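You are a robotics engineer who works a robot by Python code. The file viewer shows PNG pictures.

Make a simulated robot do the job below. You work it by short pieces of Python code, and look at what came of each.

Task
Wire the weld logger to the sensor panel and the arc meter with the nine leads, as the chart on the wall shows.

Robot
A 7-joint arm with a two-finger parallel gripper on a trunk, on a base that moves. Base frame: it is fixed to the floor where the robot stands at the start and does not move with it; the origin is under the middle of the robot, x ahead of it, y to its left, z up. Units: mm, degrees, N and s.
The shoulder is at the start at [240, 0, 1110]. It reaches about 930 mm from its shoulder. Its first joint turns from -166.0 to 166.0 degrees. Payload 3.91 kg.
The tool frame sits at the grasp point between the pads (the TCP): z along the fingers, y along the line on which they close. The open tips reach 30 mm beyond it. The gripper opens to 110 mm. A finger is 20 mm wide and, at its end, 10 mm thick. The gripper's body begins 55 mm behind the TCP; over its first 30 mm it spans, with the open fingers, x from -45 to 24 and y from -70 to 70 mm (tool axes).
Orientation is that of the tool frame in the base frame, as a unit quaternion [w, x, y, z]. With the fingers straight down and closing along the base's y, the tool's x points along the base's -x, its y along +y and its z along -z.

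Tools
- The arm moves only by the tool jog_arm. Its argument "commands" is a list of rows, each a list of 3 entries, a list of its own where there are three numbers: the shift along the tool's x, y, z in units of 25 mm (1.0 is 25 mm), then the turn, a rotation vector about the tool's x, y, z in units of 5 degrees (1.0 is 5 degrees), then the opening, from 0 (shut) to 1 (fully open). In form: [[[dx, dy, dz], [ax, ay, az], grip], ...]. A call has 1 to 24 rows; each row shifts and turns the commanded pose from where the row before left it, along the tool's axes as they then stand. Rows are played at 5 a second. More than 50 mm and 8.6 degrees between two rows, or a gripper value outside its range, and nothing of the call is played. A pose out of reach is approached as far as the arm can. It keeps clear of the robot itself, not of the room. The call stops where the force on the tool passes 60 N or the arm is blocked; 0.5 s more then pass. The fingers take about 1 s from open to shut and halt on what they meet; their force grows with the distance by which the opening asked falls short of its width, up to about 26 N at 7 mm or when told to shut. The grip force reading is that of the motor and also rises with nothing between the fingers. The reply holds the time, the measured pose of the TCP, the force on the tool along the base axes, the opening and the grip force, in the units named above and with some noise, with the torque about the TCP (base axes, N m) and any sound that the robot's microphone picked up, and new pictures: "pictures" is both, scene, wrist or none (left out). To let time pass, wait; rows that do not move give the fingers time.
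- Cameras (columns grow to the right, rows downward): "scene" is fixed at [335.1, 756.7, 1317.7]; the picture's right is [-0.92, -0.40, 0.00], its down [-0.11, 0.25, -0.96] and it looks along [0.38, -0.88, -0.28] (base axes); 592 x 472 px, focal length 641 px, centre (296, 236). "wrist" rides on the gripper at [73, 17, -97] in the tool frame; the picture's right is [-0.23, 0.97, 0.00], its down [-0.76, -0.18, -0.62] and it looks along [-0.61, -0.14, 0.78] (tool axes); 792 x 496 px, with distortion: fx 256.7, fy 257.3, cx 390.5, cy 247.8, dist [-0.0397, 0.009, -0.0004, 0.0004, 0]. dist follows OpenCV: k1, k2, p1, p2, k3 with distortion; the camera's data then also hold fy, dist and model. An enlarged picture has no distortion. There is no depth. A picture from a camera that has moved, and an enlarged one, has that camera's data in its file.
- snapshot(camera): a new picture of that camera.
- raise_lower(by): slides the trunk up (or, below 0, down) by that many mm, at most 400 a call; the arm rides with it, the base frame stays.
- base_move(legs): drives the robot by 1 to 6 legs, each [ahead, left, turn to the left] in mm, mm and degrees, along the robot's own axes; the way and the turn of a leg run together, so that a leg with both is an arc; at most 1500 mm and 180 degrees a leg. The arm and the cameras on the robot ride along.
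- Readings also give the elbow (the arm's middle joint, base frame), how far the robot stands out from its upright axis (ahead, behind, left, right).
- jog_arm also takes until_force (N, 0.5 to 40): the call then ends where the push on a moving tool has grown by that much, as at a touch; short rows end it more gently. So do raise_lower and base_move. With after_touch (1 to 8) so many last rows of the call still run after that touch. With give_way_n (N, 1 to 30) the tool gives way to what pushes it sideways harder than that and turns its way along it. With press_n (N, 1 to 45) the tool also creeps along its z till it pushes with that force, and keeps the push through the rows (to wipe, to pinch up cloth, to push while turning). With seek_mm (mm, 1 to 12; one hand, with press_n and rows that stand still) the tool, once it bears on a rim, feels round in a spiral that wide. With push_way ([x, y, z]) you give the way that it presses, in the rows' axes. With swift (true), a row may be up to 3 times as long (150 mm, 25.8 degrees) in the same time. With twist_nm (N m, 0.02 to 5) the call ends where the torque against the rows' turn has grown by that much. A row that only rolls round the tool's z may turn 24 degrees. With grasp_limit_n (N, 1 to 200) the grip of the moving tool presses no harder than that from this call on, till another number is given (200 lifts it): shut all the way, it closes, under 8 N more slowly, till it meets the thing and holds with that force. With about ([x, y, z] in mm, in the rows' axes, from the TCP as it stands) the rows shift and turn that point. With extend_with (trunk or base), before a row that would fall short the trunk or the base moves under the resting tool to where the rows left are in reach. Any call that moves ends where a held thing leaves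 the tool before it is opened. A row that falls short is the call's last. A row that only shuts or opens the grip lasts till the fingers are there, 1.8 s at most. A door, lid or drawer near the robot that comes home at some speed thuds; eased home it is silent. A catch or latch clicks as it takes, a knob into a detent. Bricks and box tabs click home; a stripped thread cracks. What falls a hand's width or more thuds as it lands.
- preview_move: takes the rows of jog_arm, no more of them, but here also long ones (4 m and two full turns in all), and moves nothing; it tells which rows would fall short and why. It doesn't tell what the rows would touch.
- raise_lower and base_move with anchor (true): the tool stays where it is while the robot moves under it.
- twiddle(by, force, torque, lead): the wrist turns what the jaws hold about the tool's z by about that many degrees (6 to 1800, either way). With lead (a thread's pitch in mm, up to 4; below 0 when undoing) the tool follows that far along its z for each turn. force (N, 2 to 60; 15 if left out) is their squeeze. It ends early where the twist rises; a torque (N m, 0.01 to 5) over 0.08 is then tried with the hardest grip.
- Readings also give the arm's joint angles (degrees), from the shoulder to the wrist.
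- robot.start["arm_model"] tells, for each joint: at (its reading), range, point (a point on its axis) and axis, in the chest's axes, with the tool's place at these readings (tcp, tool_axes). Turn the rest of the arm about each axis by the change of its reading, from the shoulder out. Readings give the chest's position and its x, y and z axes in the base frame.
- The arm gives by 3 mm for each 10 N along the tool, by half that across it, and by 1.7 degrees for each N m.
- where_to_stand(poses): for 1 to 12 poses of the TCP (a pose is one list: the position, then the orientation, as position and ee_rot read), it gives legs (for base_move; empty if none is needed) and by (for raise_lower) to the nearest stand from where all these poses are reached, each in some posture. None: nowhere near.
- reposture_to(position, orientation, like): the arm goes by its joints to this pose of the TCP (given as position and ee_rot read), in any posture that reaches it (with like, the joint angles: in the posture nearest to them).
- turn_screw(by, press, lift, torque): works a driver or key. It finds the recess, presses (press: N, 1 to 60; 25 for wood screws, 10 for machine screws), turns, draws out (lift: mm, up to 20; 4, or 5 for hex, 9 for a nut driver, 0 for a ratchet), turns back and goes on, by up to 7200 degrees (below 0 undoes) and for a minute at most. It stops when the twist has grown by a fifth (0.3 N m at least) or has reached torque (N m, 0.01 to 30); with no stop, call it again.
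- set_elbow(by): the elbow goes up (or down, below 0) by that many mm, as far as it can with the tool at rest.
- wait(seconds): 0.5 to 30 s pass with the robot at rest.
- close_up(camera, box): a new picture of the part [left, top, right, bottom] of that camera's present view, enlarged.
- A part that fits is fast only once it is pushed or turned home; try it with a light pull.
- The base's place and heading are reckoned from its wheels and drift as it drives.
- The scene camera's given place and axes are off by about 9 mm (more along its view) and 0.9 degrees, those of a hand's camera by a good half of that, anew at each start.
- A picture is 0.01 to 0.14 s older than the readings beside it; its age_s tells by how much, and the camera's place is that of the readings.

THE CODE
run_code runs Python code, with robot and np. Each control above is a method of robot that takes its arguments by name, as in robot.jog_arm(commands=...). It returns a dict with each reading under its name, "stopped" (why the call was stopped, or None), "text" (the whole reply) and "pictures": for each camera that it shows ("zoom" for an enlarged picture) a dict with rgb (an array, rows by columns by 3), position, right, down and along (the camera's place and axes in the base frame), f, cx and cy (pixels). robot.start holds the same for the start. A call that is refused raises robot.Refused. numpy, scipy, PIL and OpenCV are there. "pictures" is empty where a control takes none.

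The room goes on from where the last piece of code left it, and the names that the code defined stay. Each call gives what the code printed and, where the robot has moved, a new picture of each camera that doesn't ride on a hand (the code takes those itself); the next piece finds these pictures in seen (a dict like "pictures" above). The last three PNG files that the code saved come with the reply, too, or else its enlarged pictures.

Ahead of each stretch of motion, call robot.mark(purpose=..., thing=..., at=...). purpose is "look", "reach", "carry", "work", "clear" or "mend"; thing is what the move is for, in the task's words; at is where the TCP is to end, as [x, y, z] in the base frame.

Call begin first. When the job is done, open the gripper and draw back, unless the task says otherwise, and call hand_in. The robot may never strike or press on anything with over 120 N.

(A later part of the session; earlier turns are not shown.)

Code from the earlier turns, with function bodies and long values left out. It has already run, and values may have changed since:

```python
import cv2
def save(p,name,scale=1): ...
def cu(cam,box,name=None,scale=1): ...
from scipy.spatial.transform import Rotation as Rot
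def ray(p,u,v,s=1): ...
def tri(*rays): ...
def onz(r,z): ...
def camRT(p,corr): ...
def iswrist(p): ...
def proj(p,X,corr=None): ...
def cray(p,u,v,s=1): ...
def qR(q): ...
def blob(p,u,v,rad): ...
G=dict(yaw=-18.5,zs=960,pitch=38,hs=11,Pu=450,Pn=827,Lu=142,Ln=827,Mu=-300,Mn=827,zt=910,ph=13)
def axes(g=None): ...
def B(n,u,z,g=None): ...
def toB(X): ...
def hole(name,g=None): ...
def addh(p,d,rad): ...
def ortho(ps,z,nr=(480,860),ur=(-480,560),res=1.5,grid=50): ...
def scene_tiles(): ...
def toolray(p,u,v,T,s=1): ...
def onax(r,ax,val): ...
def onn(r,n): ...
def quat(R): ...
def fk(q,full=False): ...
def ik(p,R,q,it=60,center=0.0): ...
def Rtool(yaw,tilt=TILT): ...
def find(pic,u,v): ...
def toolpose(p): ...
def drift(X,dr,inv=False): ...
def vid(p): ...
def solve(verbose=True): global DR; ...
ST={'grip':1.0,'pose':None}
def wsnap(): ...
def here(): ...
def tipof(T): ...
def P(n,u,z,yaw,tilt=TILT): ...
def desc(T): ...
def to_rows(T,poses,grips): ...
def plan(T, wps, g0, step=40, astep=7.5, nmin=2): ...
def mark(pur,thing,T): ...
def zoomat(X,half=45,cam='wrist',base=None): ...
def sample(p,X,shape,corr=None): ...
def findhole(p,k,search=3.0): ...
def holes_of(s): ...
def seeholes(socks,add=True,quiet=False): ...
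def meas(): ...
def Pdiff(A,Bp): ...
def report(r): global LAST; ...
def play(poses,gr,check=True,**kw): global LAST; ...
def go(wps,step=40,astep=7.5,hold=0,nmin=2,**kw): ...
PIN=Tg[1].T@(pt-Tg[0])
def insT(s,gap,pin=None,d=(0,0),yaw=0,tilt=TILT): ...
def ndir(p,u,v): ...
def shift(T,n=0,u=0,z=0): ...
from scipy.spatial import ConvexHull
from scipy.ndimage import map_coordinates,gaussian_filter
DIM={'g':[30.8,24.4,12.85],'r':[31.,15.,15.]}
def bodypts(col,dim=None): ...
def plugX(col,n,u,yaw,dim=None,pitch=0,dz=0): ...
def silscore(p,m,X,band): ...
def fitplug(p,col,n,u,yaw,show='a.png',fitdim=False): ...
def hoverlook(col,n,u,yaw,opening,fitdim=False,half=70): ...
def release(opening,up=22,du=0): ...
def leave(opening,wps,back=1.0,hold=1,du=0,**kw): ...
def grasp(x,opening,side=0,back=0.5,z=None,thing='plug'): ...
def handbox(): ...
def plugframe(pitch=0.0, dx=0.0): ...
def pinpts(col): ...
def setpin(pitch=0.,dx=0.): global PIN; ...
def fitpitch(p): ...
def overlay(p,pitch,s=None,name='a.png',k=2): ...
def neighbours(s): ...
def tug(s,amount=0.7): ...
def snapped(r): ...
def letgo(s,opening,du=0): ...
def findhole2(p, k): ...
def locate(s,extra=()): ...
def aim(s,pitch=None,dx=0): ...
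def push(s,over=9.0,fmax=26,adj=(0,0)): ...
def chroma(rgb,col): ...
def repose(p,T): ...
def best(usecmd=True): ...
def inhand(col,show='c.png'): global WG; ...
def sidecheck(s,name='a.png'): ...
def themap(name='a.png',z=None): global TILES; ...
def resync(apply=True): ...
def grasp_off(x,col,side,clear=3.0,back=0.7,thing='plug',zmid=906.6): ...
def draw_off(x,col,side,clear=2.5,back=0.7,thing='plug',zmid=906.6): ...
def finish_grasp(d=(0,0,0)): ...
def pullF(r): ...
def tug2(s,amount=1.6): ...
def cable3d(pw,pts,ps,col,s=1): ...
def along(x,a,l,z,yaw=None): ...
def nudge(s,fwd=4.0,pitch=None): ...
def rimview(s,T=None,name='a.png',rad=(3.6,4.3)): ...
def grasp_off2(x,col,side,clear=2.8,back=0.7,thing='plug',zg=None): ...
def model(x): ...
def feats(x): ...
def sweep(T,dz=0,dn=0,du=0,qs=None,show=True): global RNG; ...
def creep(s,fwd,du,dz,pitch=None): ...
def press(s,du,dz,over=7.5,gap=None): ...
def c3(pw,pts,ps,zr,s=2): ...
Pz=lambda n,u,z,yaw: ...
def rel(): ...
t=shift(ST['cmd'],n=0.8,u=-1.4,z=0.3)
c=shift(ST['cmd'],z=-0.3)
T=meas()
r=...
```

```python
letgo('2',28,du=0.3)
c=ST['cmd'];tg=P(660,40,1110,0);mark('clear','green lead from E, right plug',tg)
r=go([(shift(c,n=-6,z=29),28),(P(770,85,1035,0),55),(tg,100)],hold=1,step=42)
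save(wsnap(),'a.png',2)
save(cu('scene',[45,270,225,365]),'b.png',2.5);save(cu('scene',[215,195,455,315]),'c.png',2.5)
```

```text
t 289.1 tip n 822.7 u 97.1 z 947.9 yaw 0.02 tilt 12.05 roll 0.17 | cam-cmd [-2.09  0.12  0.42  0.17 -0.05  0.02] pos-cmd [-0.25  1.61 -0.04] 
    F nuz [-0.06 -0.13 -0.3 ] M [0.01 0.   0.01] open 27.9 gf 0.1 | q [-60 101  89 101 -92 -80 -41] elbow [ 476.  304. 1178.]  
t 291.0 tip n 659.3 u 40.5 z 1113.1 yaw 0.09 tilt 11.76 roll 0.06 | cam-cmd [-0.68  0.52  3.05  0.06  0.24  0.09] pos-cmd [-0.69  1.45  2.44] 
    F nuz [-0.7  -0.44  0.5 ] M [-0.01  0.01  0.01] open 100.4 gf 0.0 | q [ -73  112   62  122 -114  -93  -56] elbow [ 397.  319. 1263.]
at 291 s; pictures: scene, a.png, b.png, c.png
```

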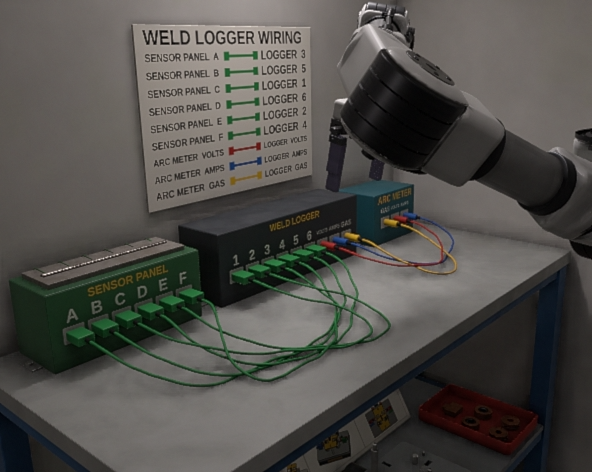

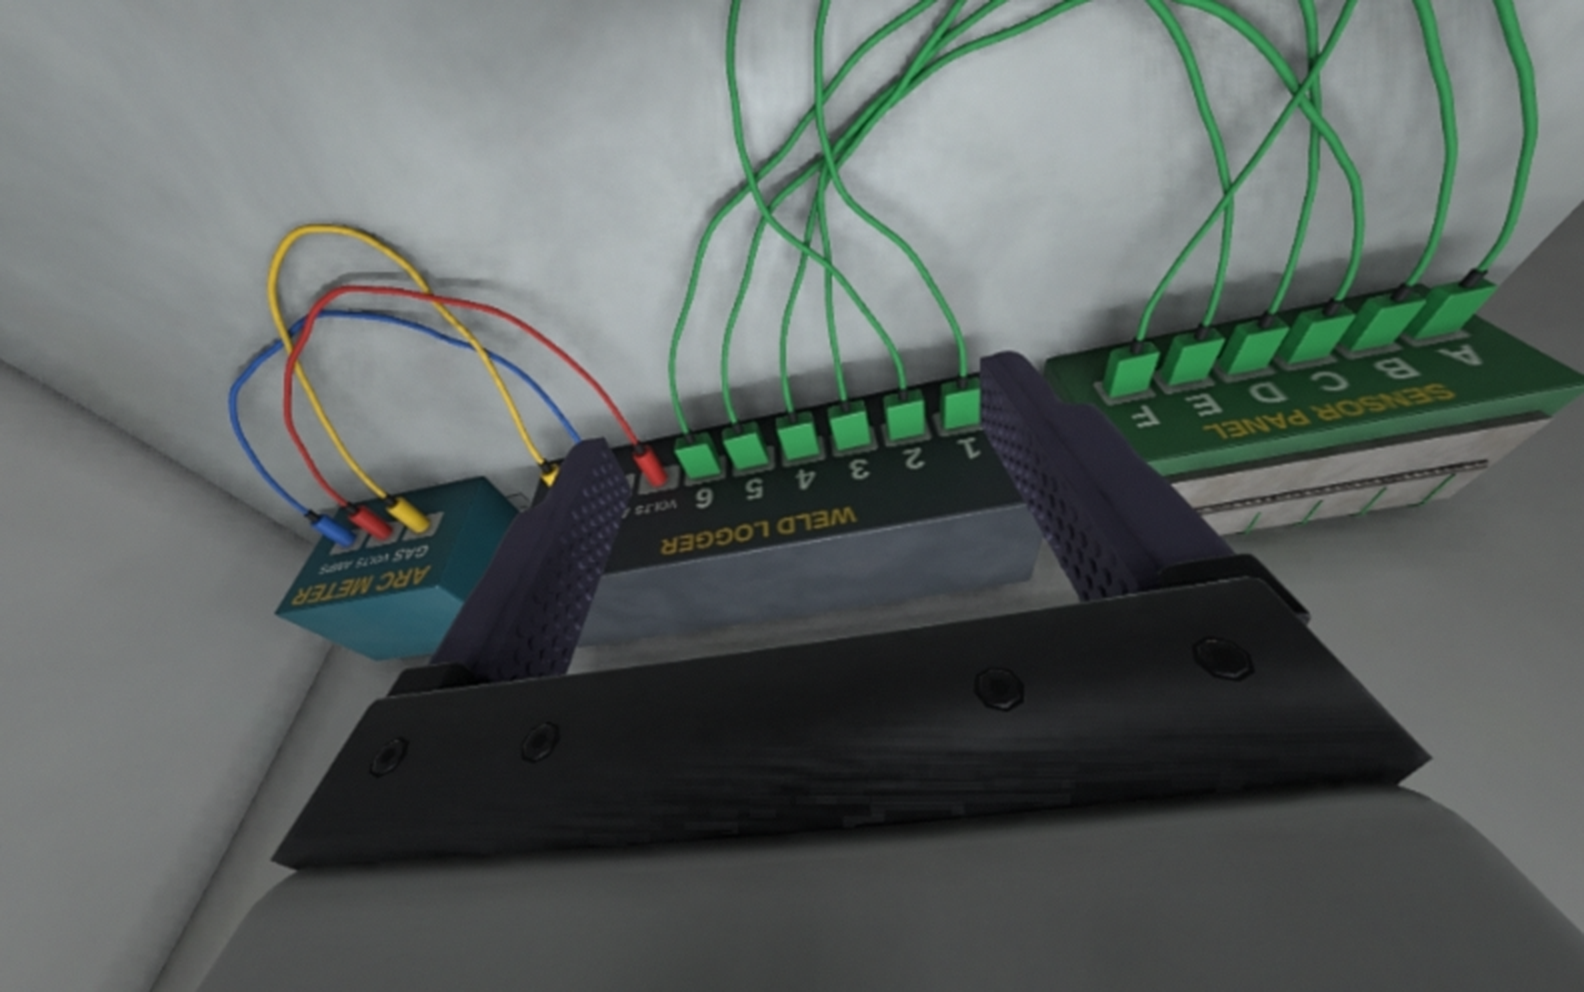

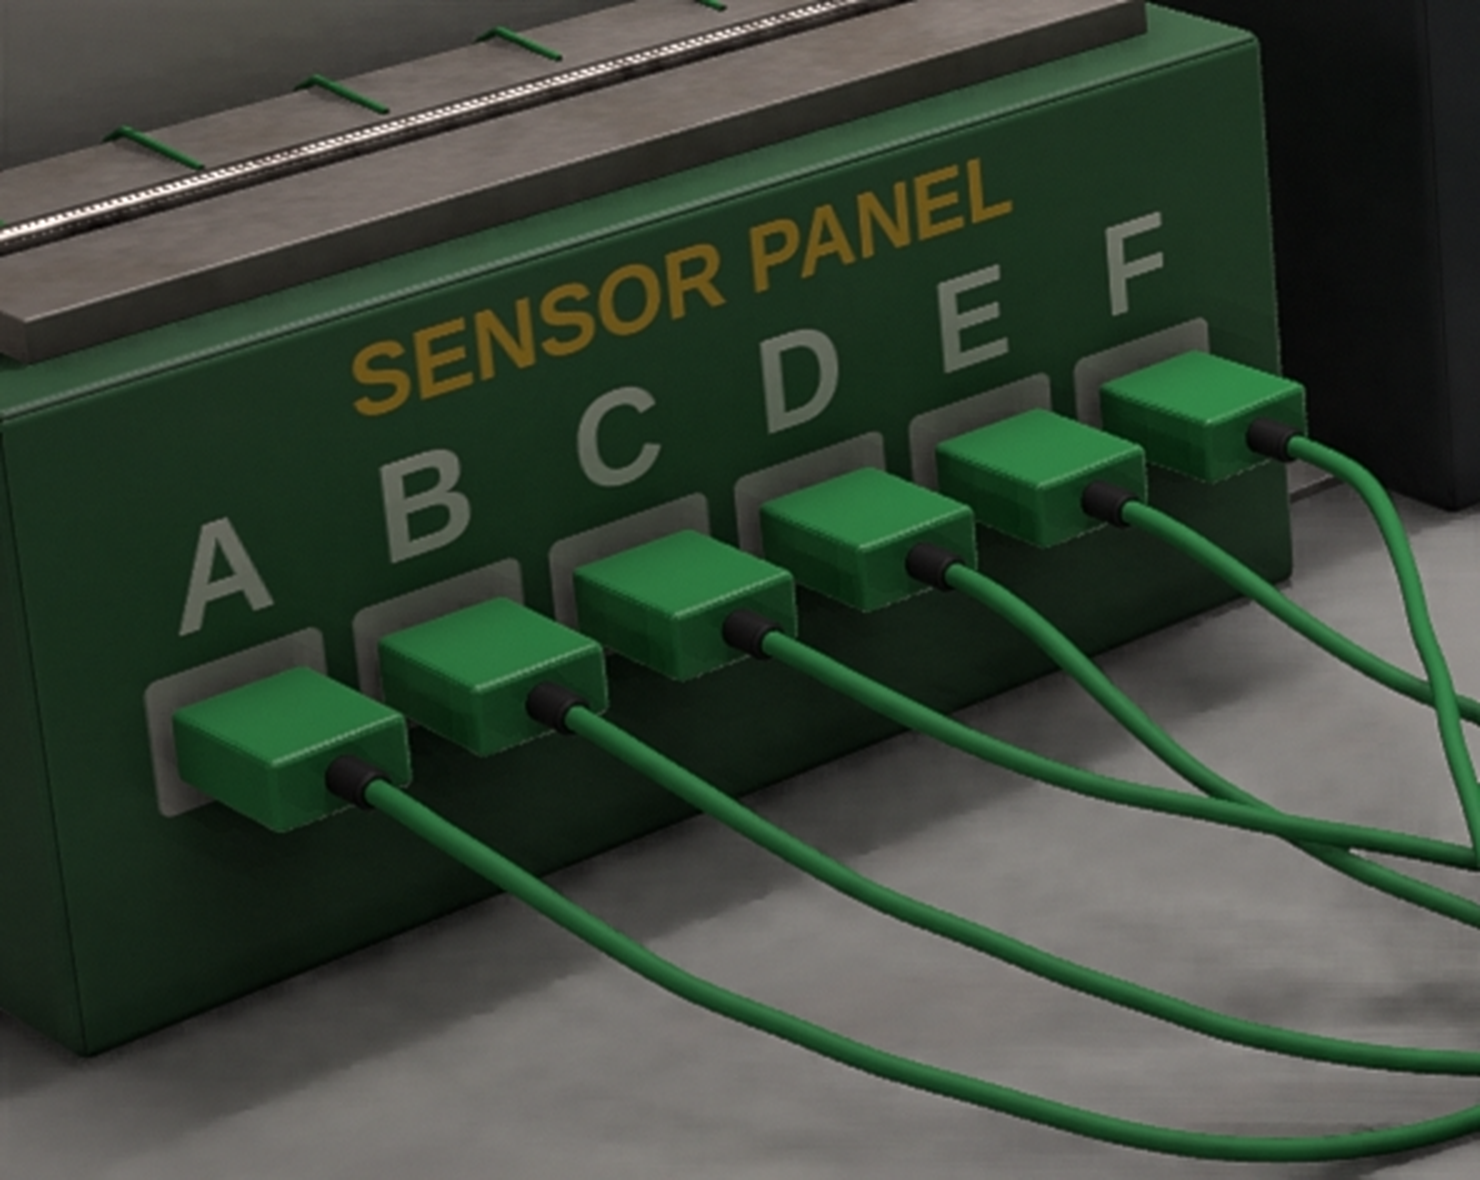

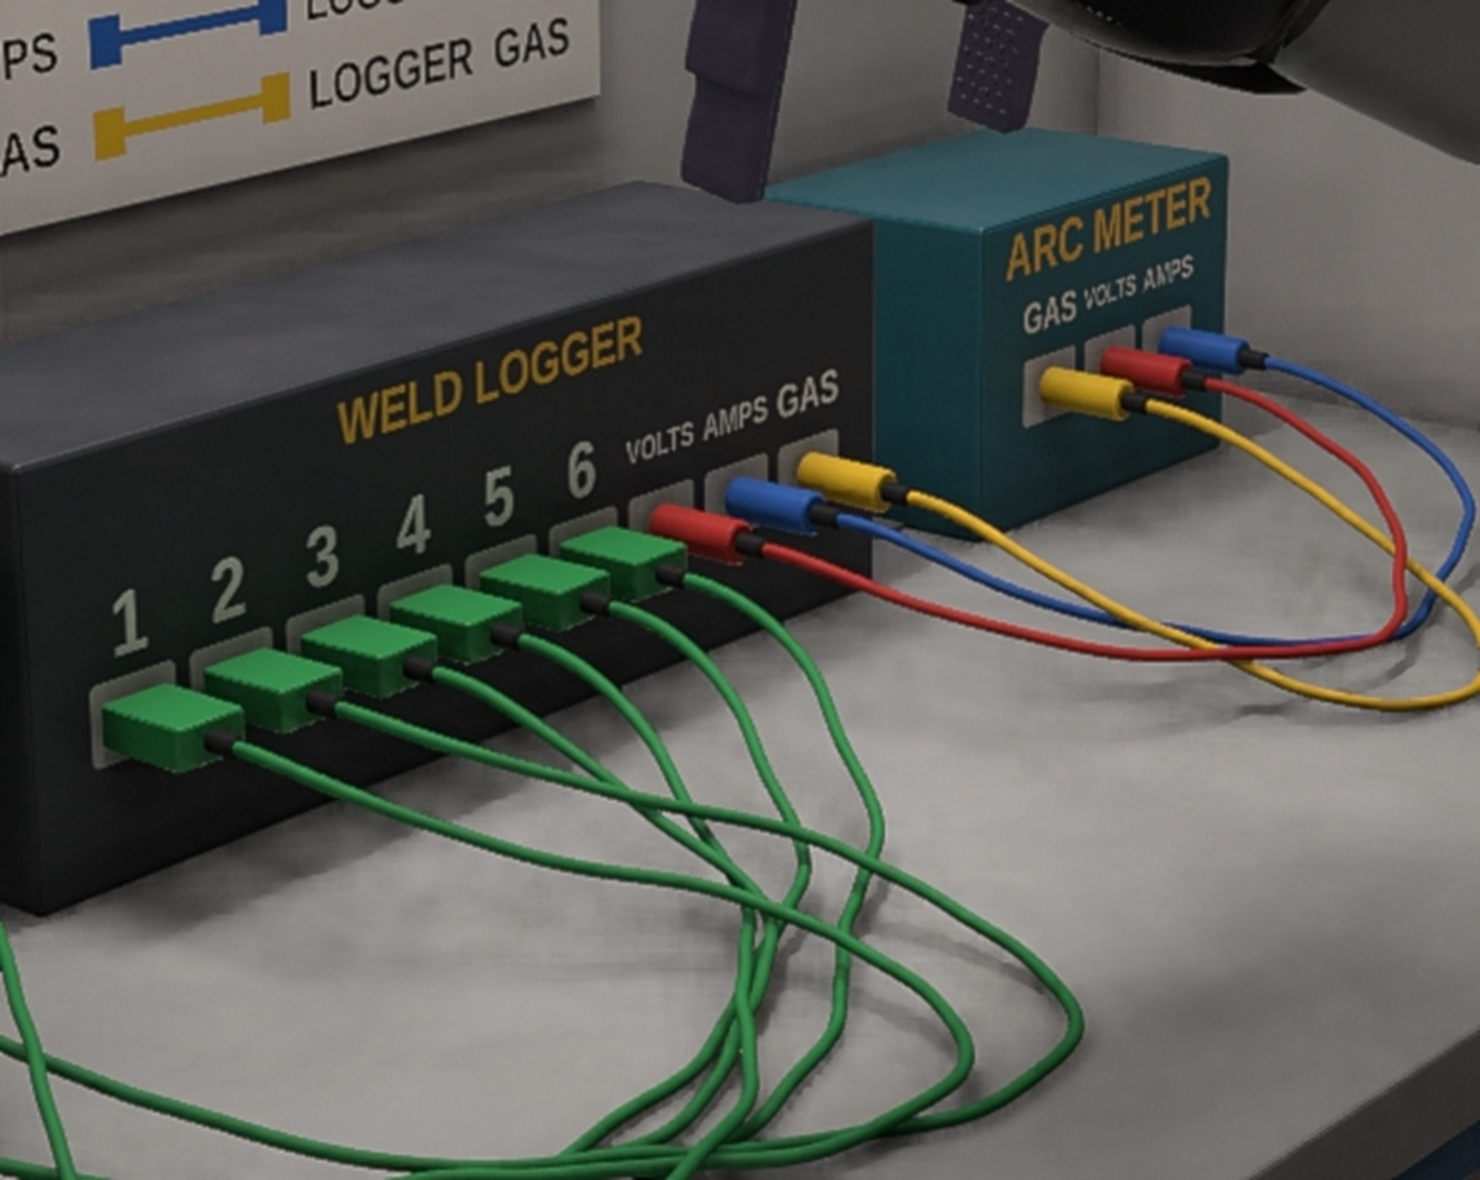

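```python
cols={'LV':'red','MV':'red','LA':'blue','MA':'blue','LG':'yellow','MG':'yellow'};tiles=[];N,U=axes()
Rb=Rot.from_euler('z',G['yaw'],degrees=True).as_matrix()
for s in ['A','B','C','D','E','F','1','2','3','4','5','6','LV','LA','LG','MG','MV','MA']:
    col=cols.get(s,'green');L=DIM['g' if col=='green' else 'r'][0];c=hole(s)-N*L/2
    p=zoomat(c,half=20 if s in 'ABCDEF' else 15,cam='scene');m=gaussian_filter(chroma(p['rgb'],col),1)
    im=np.uint8(255*(p['rgb']/255.)**.7).copy();uv=proj(p,c+bodypts(col)@Rb.T)
    cv2.polylines(im,[np.int32(uv[ConvexHull(uv).vertices])],True,(255,0,255),1);cv2.putText(im,s,(8,34),0,1.1,(255,255,0),2)
    tiles.append(im[40:440,30:560])
save(np.vstack([np.hstack(tiles[i:i+3]) for i in (0,3,6)]),'a.png');save(np.vstack([np.hstack(tiles[i:i+3]) for i in (9,12,15)]),'b.png')
save(cu('scene',[110,15,360,215]),'c.png',2)
```

```text
at 291 s; pictures: a.png, b.png, c.png
```

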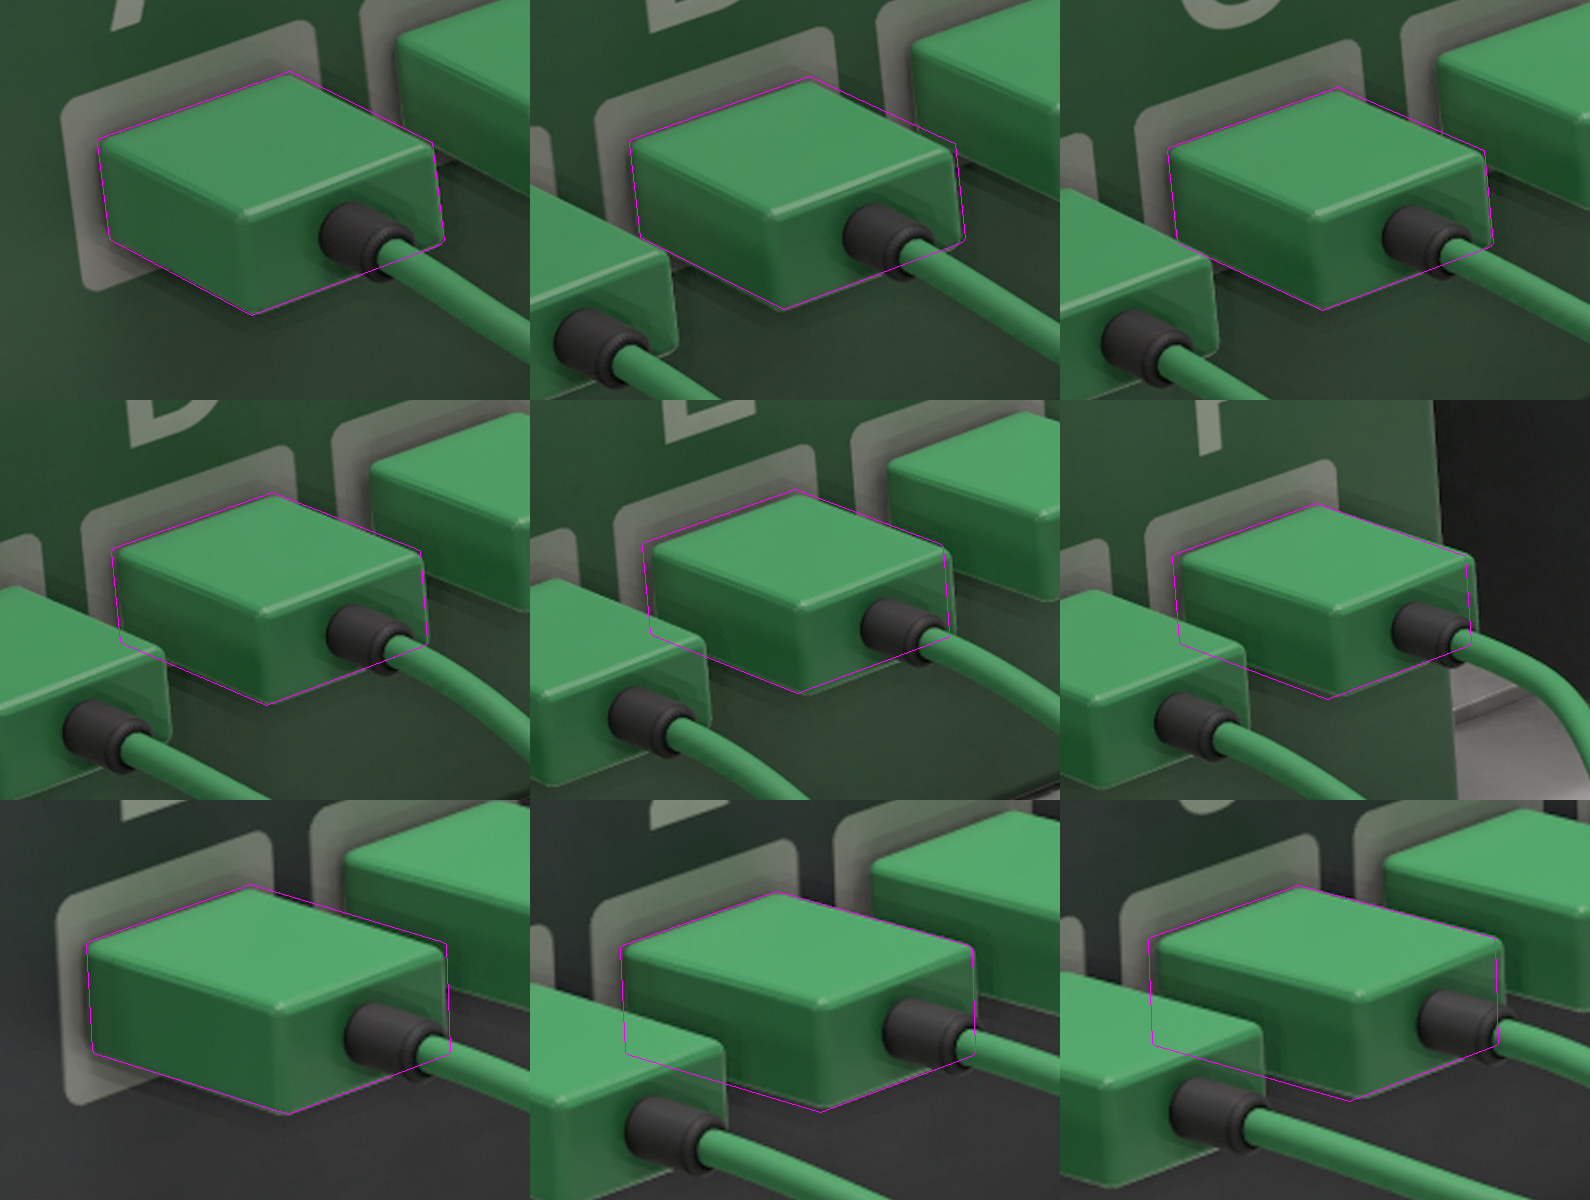

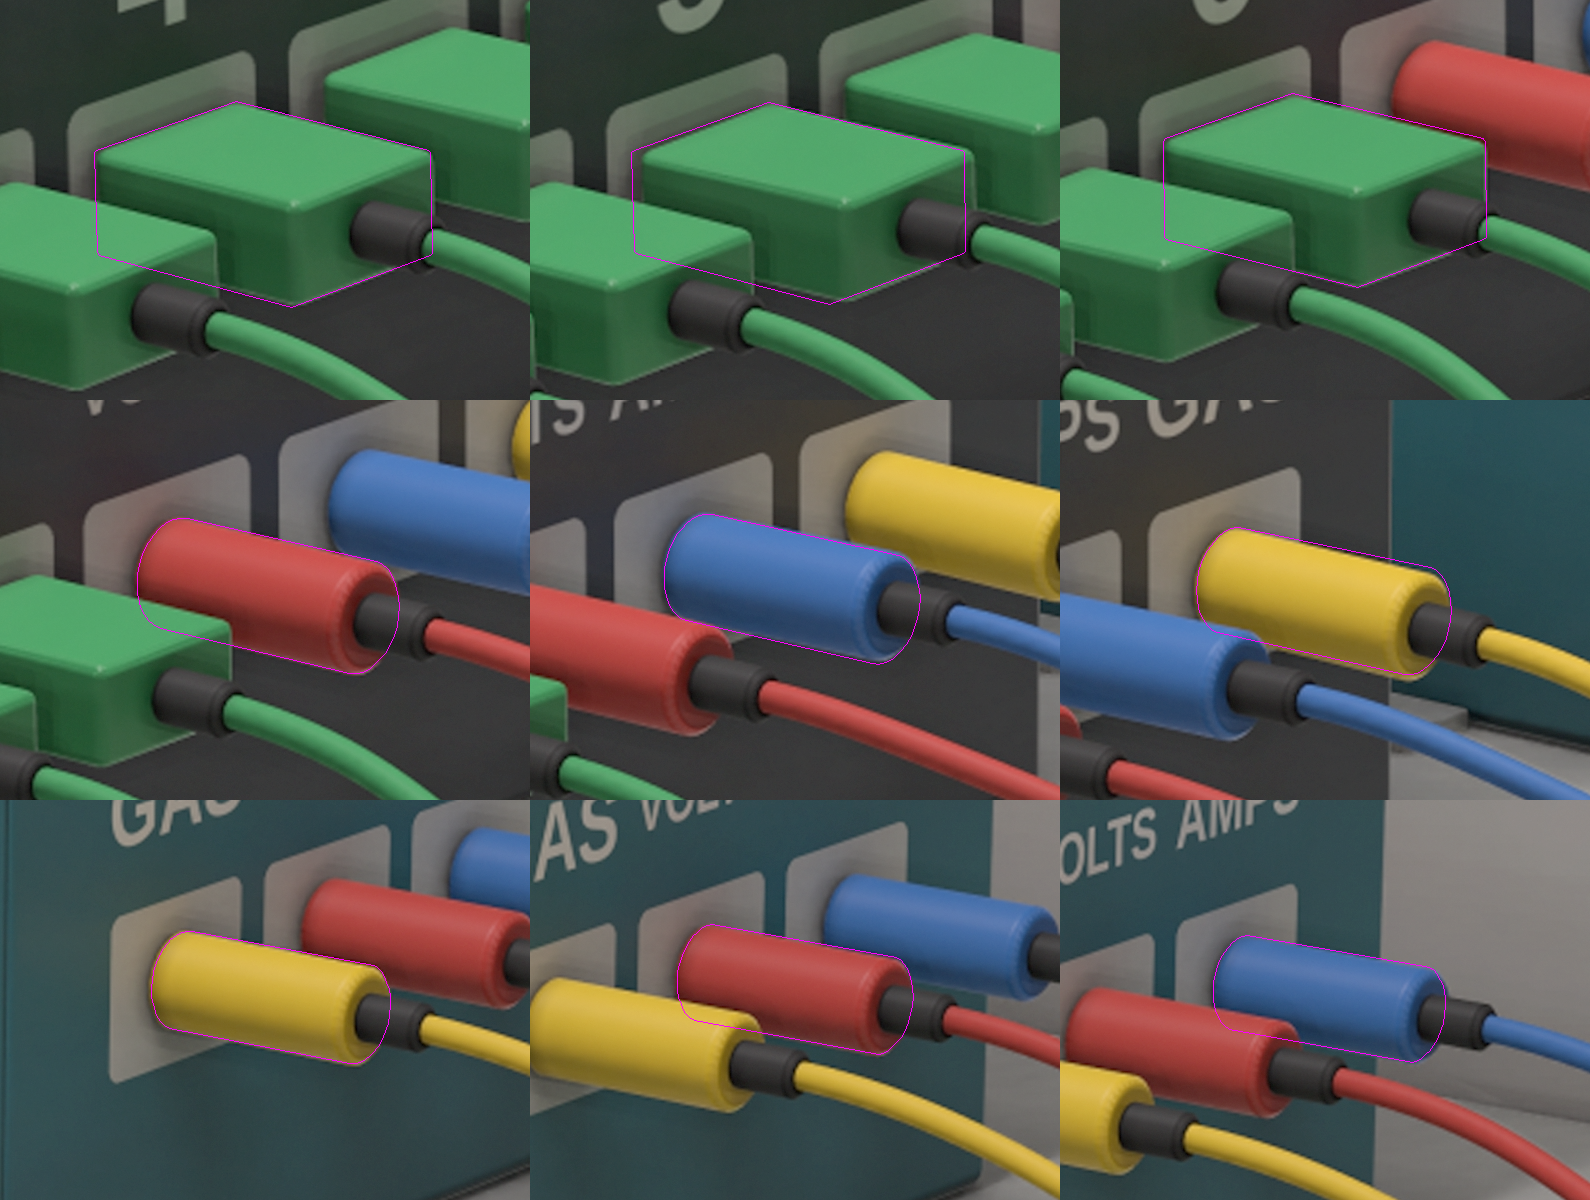

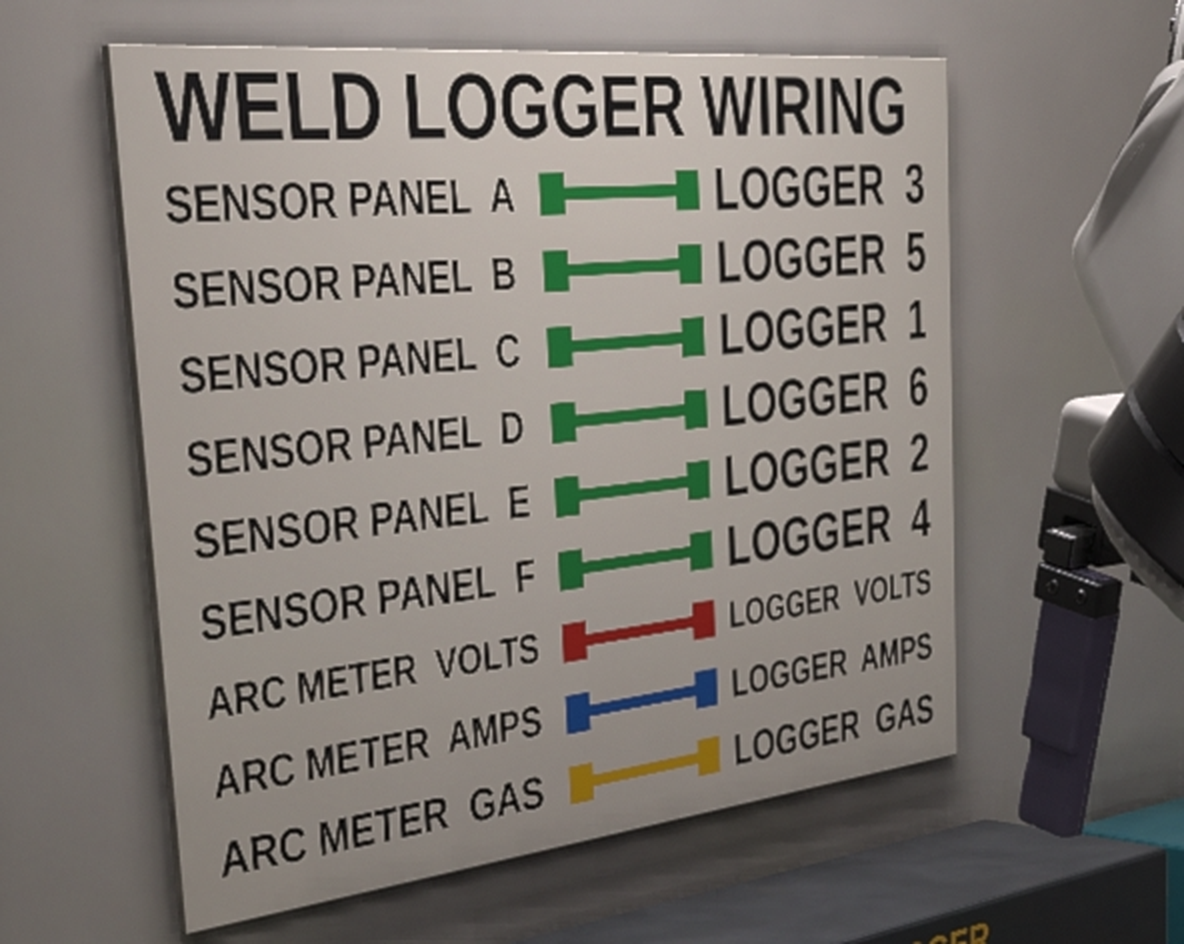

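```python
w=wsnap()
for s in ['B','C','D','E','F','1','2','3','4','5','6']:
    L=DIM['g'][0];c=hole(s)-N*L/2;ps=zoomat(c,half=20 if s in 'ABCDEF' else 15,cam='scene');ms=gaussian_filter(chroma(ps['rgb'],'green'),1)
    # the black boot is easy to find in both views
    out=[]
    for p in (ps,zoomat(c,half=41,base=w)):
        g=gaussian_filter(p['rgb'].astype(float),(1,1,0));dark=((g[...,1]-g[...,0])<0.25*g[...,1]+2)&(g.max(2)<70)
        b=hole(s)-N*(L+4.5);uv=proj(p,b);ppm=p['f']/np.linalg.norm(b-p['position']);yy,xx=np.mgrid[:g.shape[0],:g.shape[1]]
        m=dark&((xx-uv[0])**2+(yy-uv[1])**2<(6.5*ppm)**2)
        o=np.array([xx[m].mean()+.5,yy[m].mean()+.5])-uv if m.any() else np.array([np.nan]*2);out.append(np.round(o/ppm,2))
    print(s,out)
save(zoomat(hole('6')-N*12,half=20,cam='scene'),'a.png',2);save(cu('wrist',[325,170,505,260]),'b.png',2);save(cu('wrist',[535,120,765,240]),'c.png',2)
```

```text
B [array([-1.18,  0.4 ]), array([0.16, 0.14])]
C [array([-0.64,  0.04]), array([0.11, 0.1 ])]
D [array([-0.29,  0.15]), array([ 0.02, -0.22])]
E [array([0.52, 0.37]), array([-0.21, -0.84])]
F [array([ 1.06, -0.29]), array([-1.18, -0.45])]
1 [array([-0.37,  1.06]), array([ 0.5 , -1.16])]
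2 [array([0.22, 0.86]), array([-0.27, -0.68])]
3 [array([0.81, 0.92]), array([-0.72, -0.95])]
4 [array([0.35, 0.92]), array([-0.1 , -0.95])]
5 [array([1.19, 0.9 ]), array([-0.94, -1.23])]
6 [array([0.24, 0.95]), array([ 0.37, -1.2 ])]
at 291 s; pictures: a.png, b.png, c.png
```

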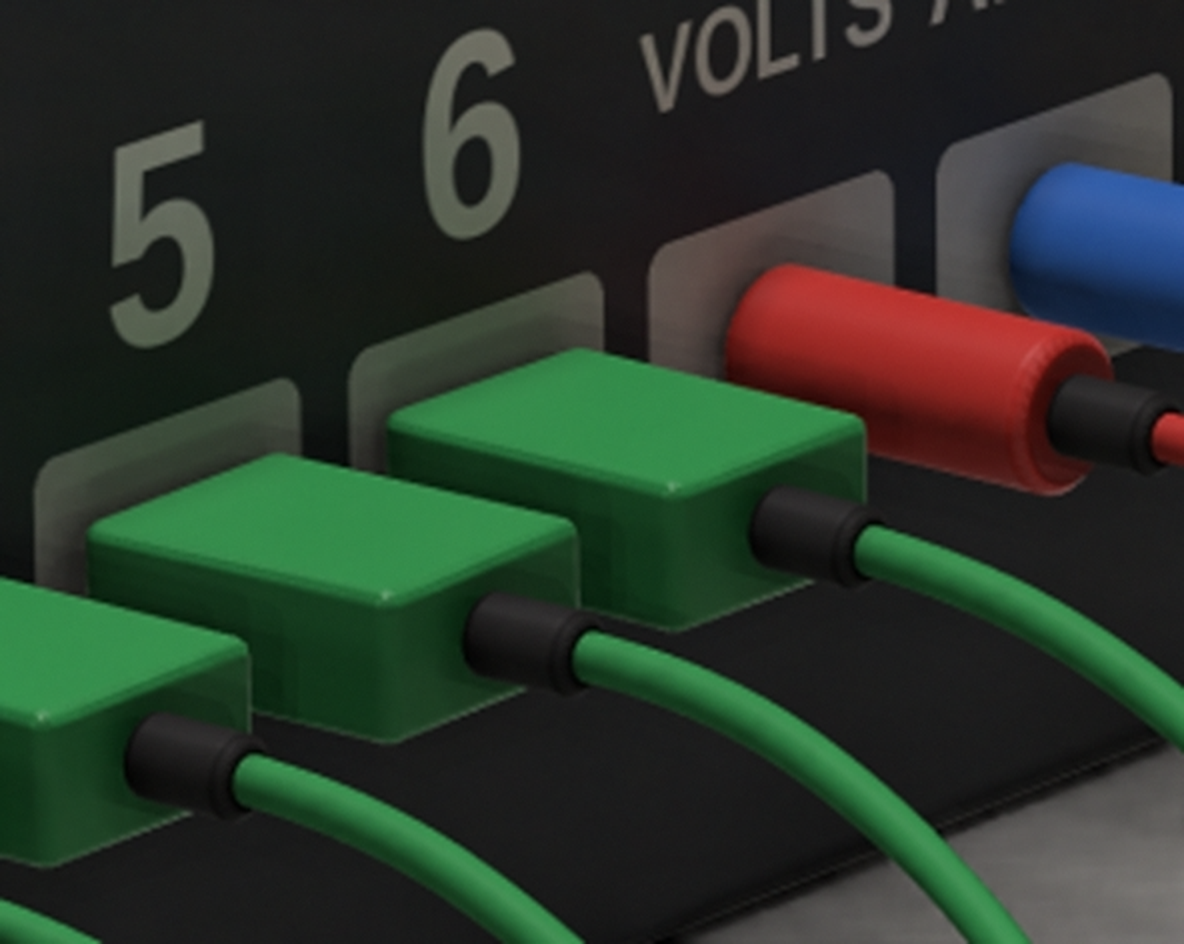

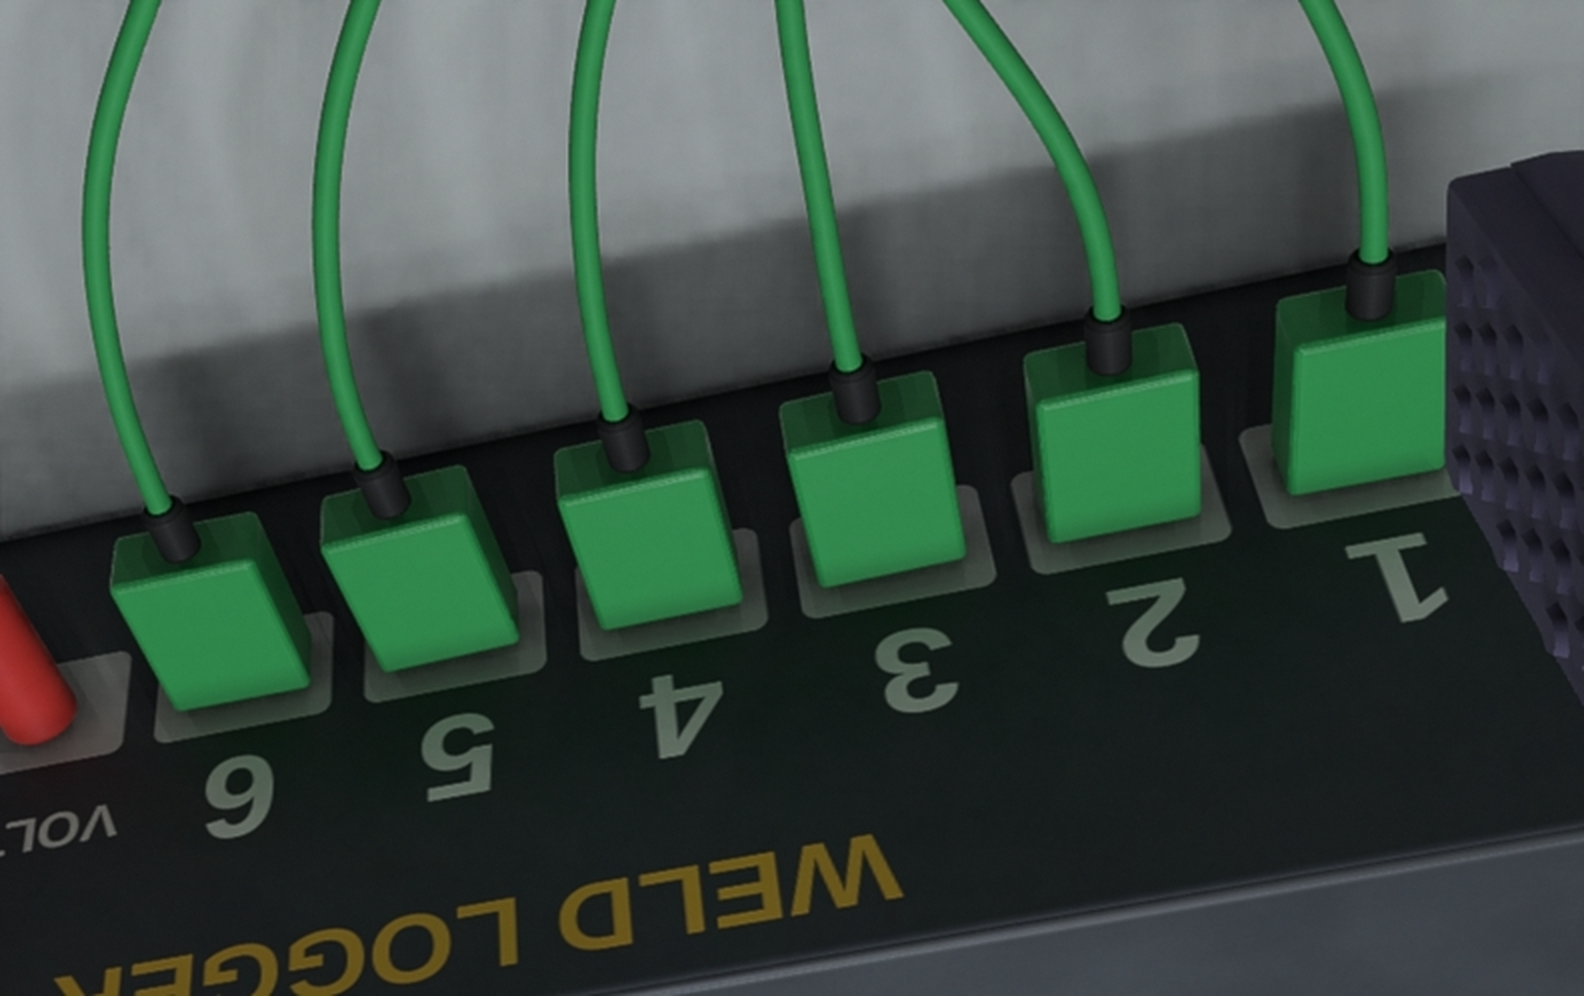

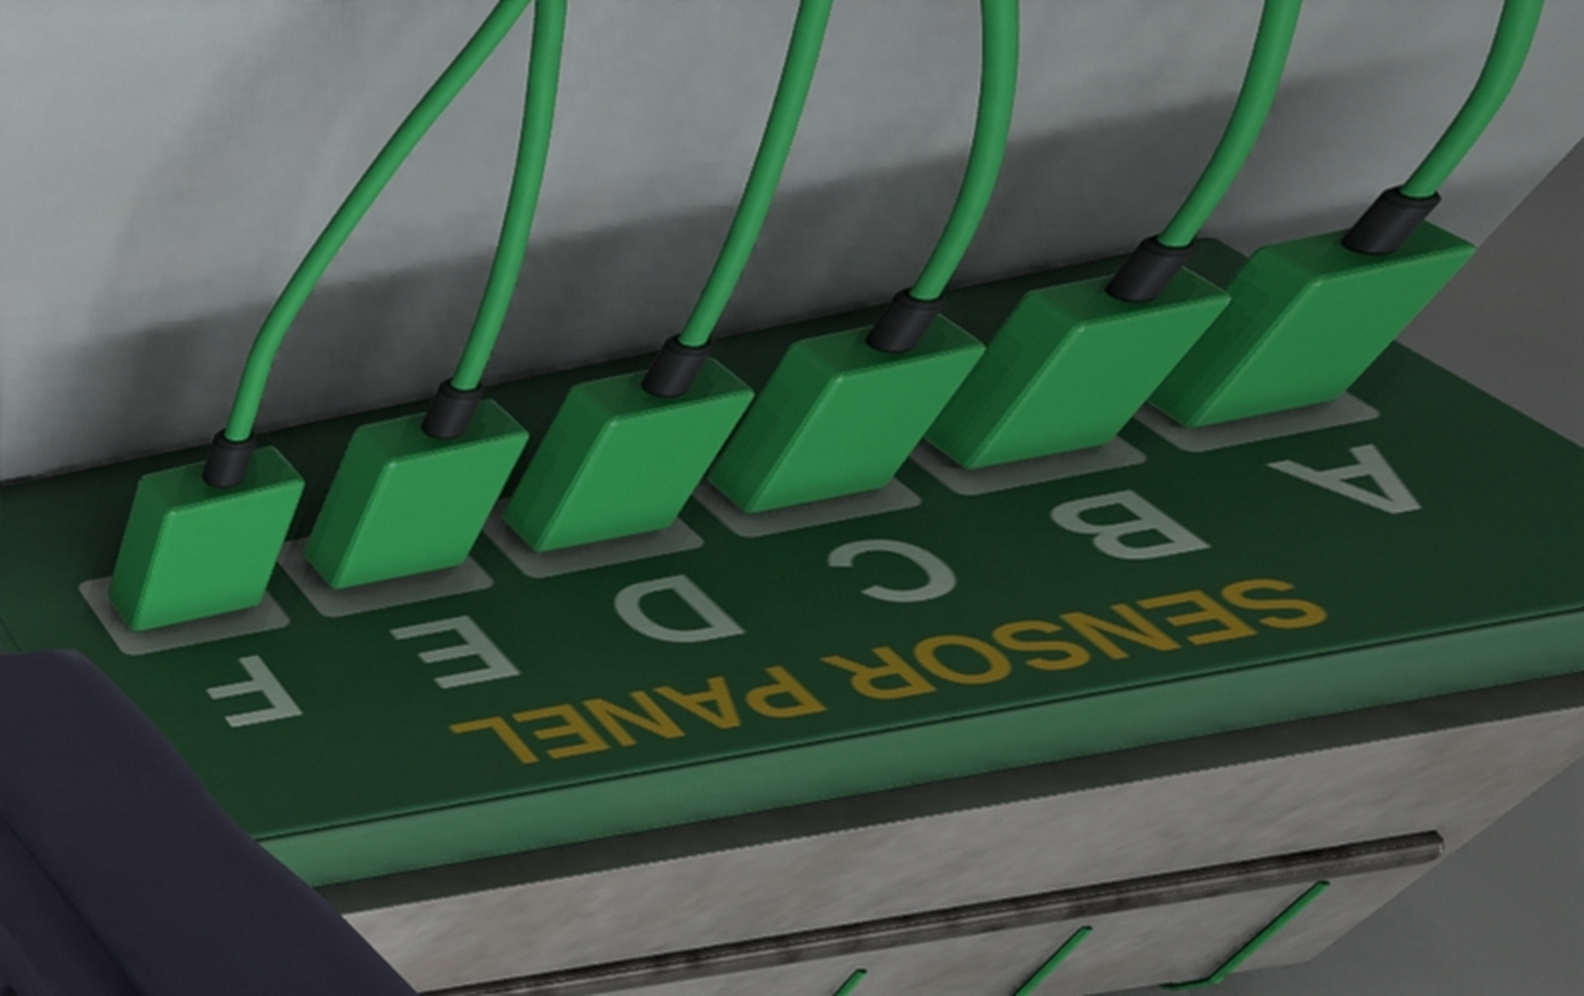

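```python
from scipy.ndimage import label as _lab, binary_opening, binary_fill_holes
Lg,Wg,Hg=DIM['g'];res={};vis=[]
def topcent(p,c):
    q=np.array([c+N*a*(Lg/2-.5)+U*b*(Wg/2-.5)+[0,0,Hg/2] for a,b in((1,1),(1,-1),(-1,-1),(-1,1))]);uv=proj(p,q);M=cv2.moments(np.float32(uv));mc=np.array([M['m10'],M['m01']])/M['m00']
    g=gaussian_filter(p['rgb'].astype(float),(1,1,0));v=g[...,1]-0.5*g[...,0];inner=np.zeros(v.shape,np.uint8);cv2.fillPoly(inner,[np.int32(mc+(uv-mc)*.7)],1)
    outer=np.zeros(v.shape,np.uint8);cv2.fillPoly(outer,[np.int32(mc+(uv-mc)*1.18)],1)
    m=(v>.8*np.median(v[inner>0]))&(outer>0);m=binary_opening(m,iterations=5);lb,_=_lab(m);m=binary_fill_holes(lb==lb[int(mc[1]),int(mc[0])])
    yy,xx=np.nonzero(m);o=np.array([xx.mean()+.5,yy.mean()+.5])-mc
    c0=q.mean(0);J=np.array([proj(p,c0+d)-proj(p,c0) for d in(N,U,np.array([0,0,1.]))]).T;ppm=p['f']/np.linalg.norm(c0-p['position'])
    im=p['rgb'].copy();im[m^binary_opening(m,iterations=1)|(cv2.morphologyEx(np.uint8(m),cv2.MORPH_GRADIENT,np.ones((3,3)))>0)]=[255,0,255]
    return o/ppm,J/ppm,m.sum()/M['m00'],cv2.resize(im,(264,190))
for s in list('ABCDEF23456'):
    c=hole(s)-N*Lg/2;a=topcent(zoomat(c,half=24 if s in 'ABCDEF' else 20,cam='scene'),c);b=topcent(zoomat(c,half=41,base=w),c);res[s]=(a,b);vis.append(np.vstack([a[3],b[3]]))
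    J=np.vstack([a[1],b[1]]);o=np.r_[a[0],b[0]];d=np.linalg.lstsq(J,o,rcond=None)[0];print(s,'dn,du,dz',np.round(d,2),'res',np.round(o-J@d,2),'area',round(a[2],2),round(b[2],2))
vis.append(vis[0]*0);save(np.vstack([np.hstack(vis[:6]),np.hstack(vis[6:])]),'a.png')
```

```text
A dn,du,dz [-1.09  0.   -0.84] res [-0.27 -0.41 -0.11 -0.27] area 1.06 1.08
B dn,du,dz [-1.3   0.52 -0.89] res [-0.31 -0.45 -0.13 -0.32] area 1.05 1.09
C dn,du,dz [-1.14  0.14 -0.88] res [-0.32 -0.46 -0.15 -0.34] area 1.05 1.09
D dn,du,dz [-1.4  -0.06 -0.81] res [-0.29 -0.4  -0.14 -0.32] area 1.04 1.06
E dn,du,dz [-1.59 -0.2  -0.88] res [-0.28 -0.37 -0.15 -0.32] area 1.02 1.04
F dn,du,dz [-1.42 -0.85 -0.73] res [-0.28 -0.35 -0.16 -0.33] area 1.03 1.05
2 dn,du,dz [-1.38  0.2  -0.38] res [-0.31 -0.3  -0.2  -0.35] area 1.03 1.02
3 dn,du,dz [-1.42 -0.39 -0.6 ] res [-0.31 -0.28 -0.21 -0.34] area 1.05 1.02
4 dn,du,dz [-1.32  0.42 -0.52] res [-0.31 -0.26 -0.21 -0.33] area 1.05 1.02
5 dn,du,dz [-1.54 -0.52 -0.59] res [-0.32 -0.25 -0.22 -0.33] area 1.06 1.02
6 dn,du,dz [-1.54  1.   -0.55] res [-0.35 -0.25 -0.24 -0.33] area 1.07 1.03
at 291 s; pictures: a.png
```

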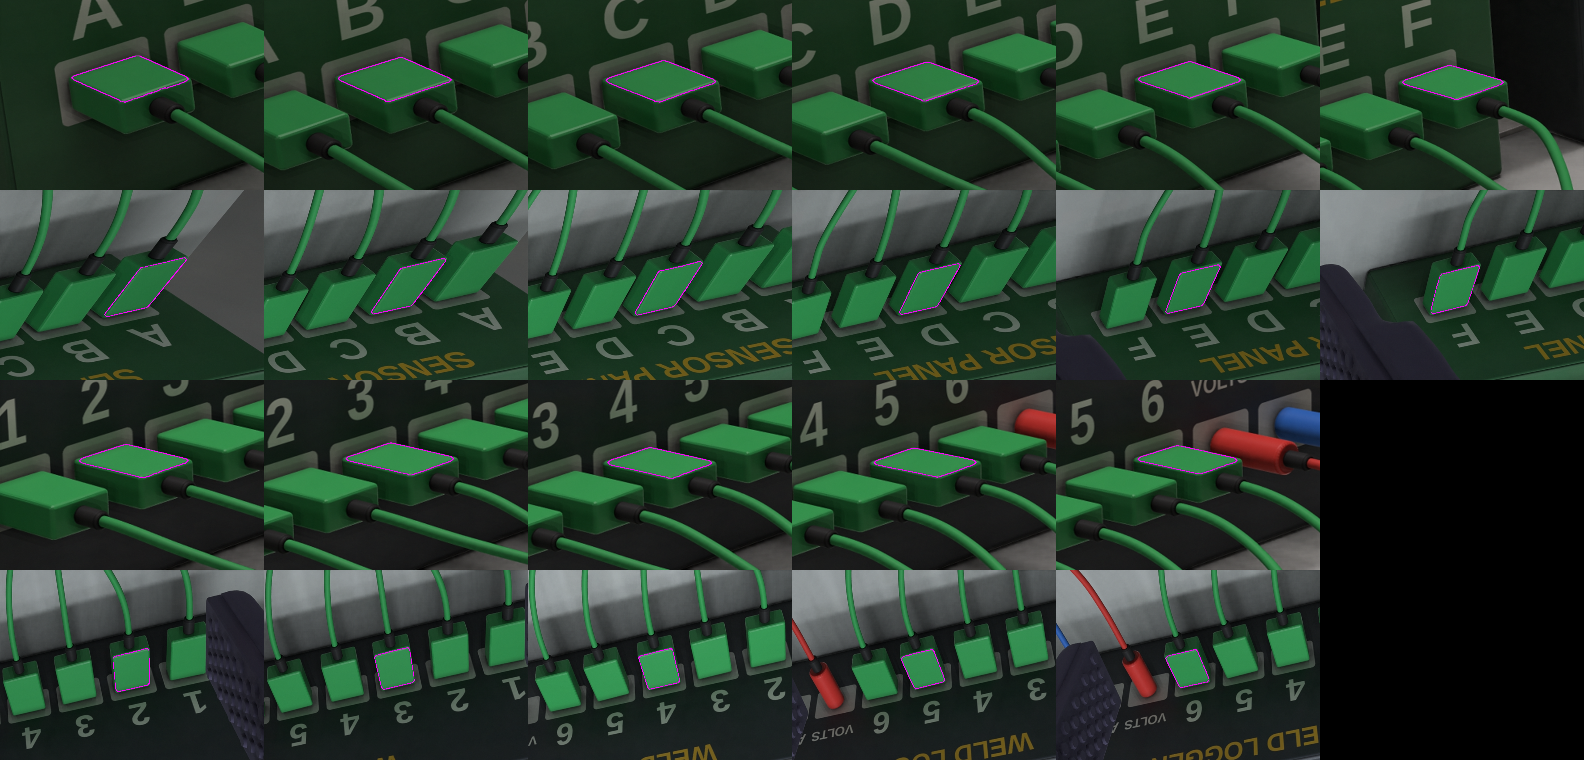

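```python
from PIL import Image
r = robot.snapshot(camera="scene")
print(r["text"][:800])
Image.fromarray(np.asarray(r["pictures"]["scene"]["rgb"]).astype(np.uint8)).resize((1184,944), Image.LANCZOS).save("final_scene.png")
r2 = robot.snapshot(camera="wrist")
Image.fromarray(np.asarray(r2["pictures"]["wrist"]["rgb"]).astype(np.uint8)).resize((1584,992), Image.LANCZOS).save("final_wrist.png")
```

```text
taken
at 291 s; pictures: final_scene.png, final_wrist.png
```

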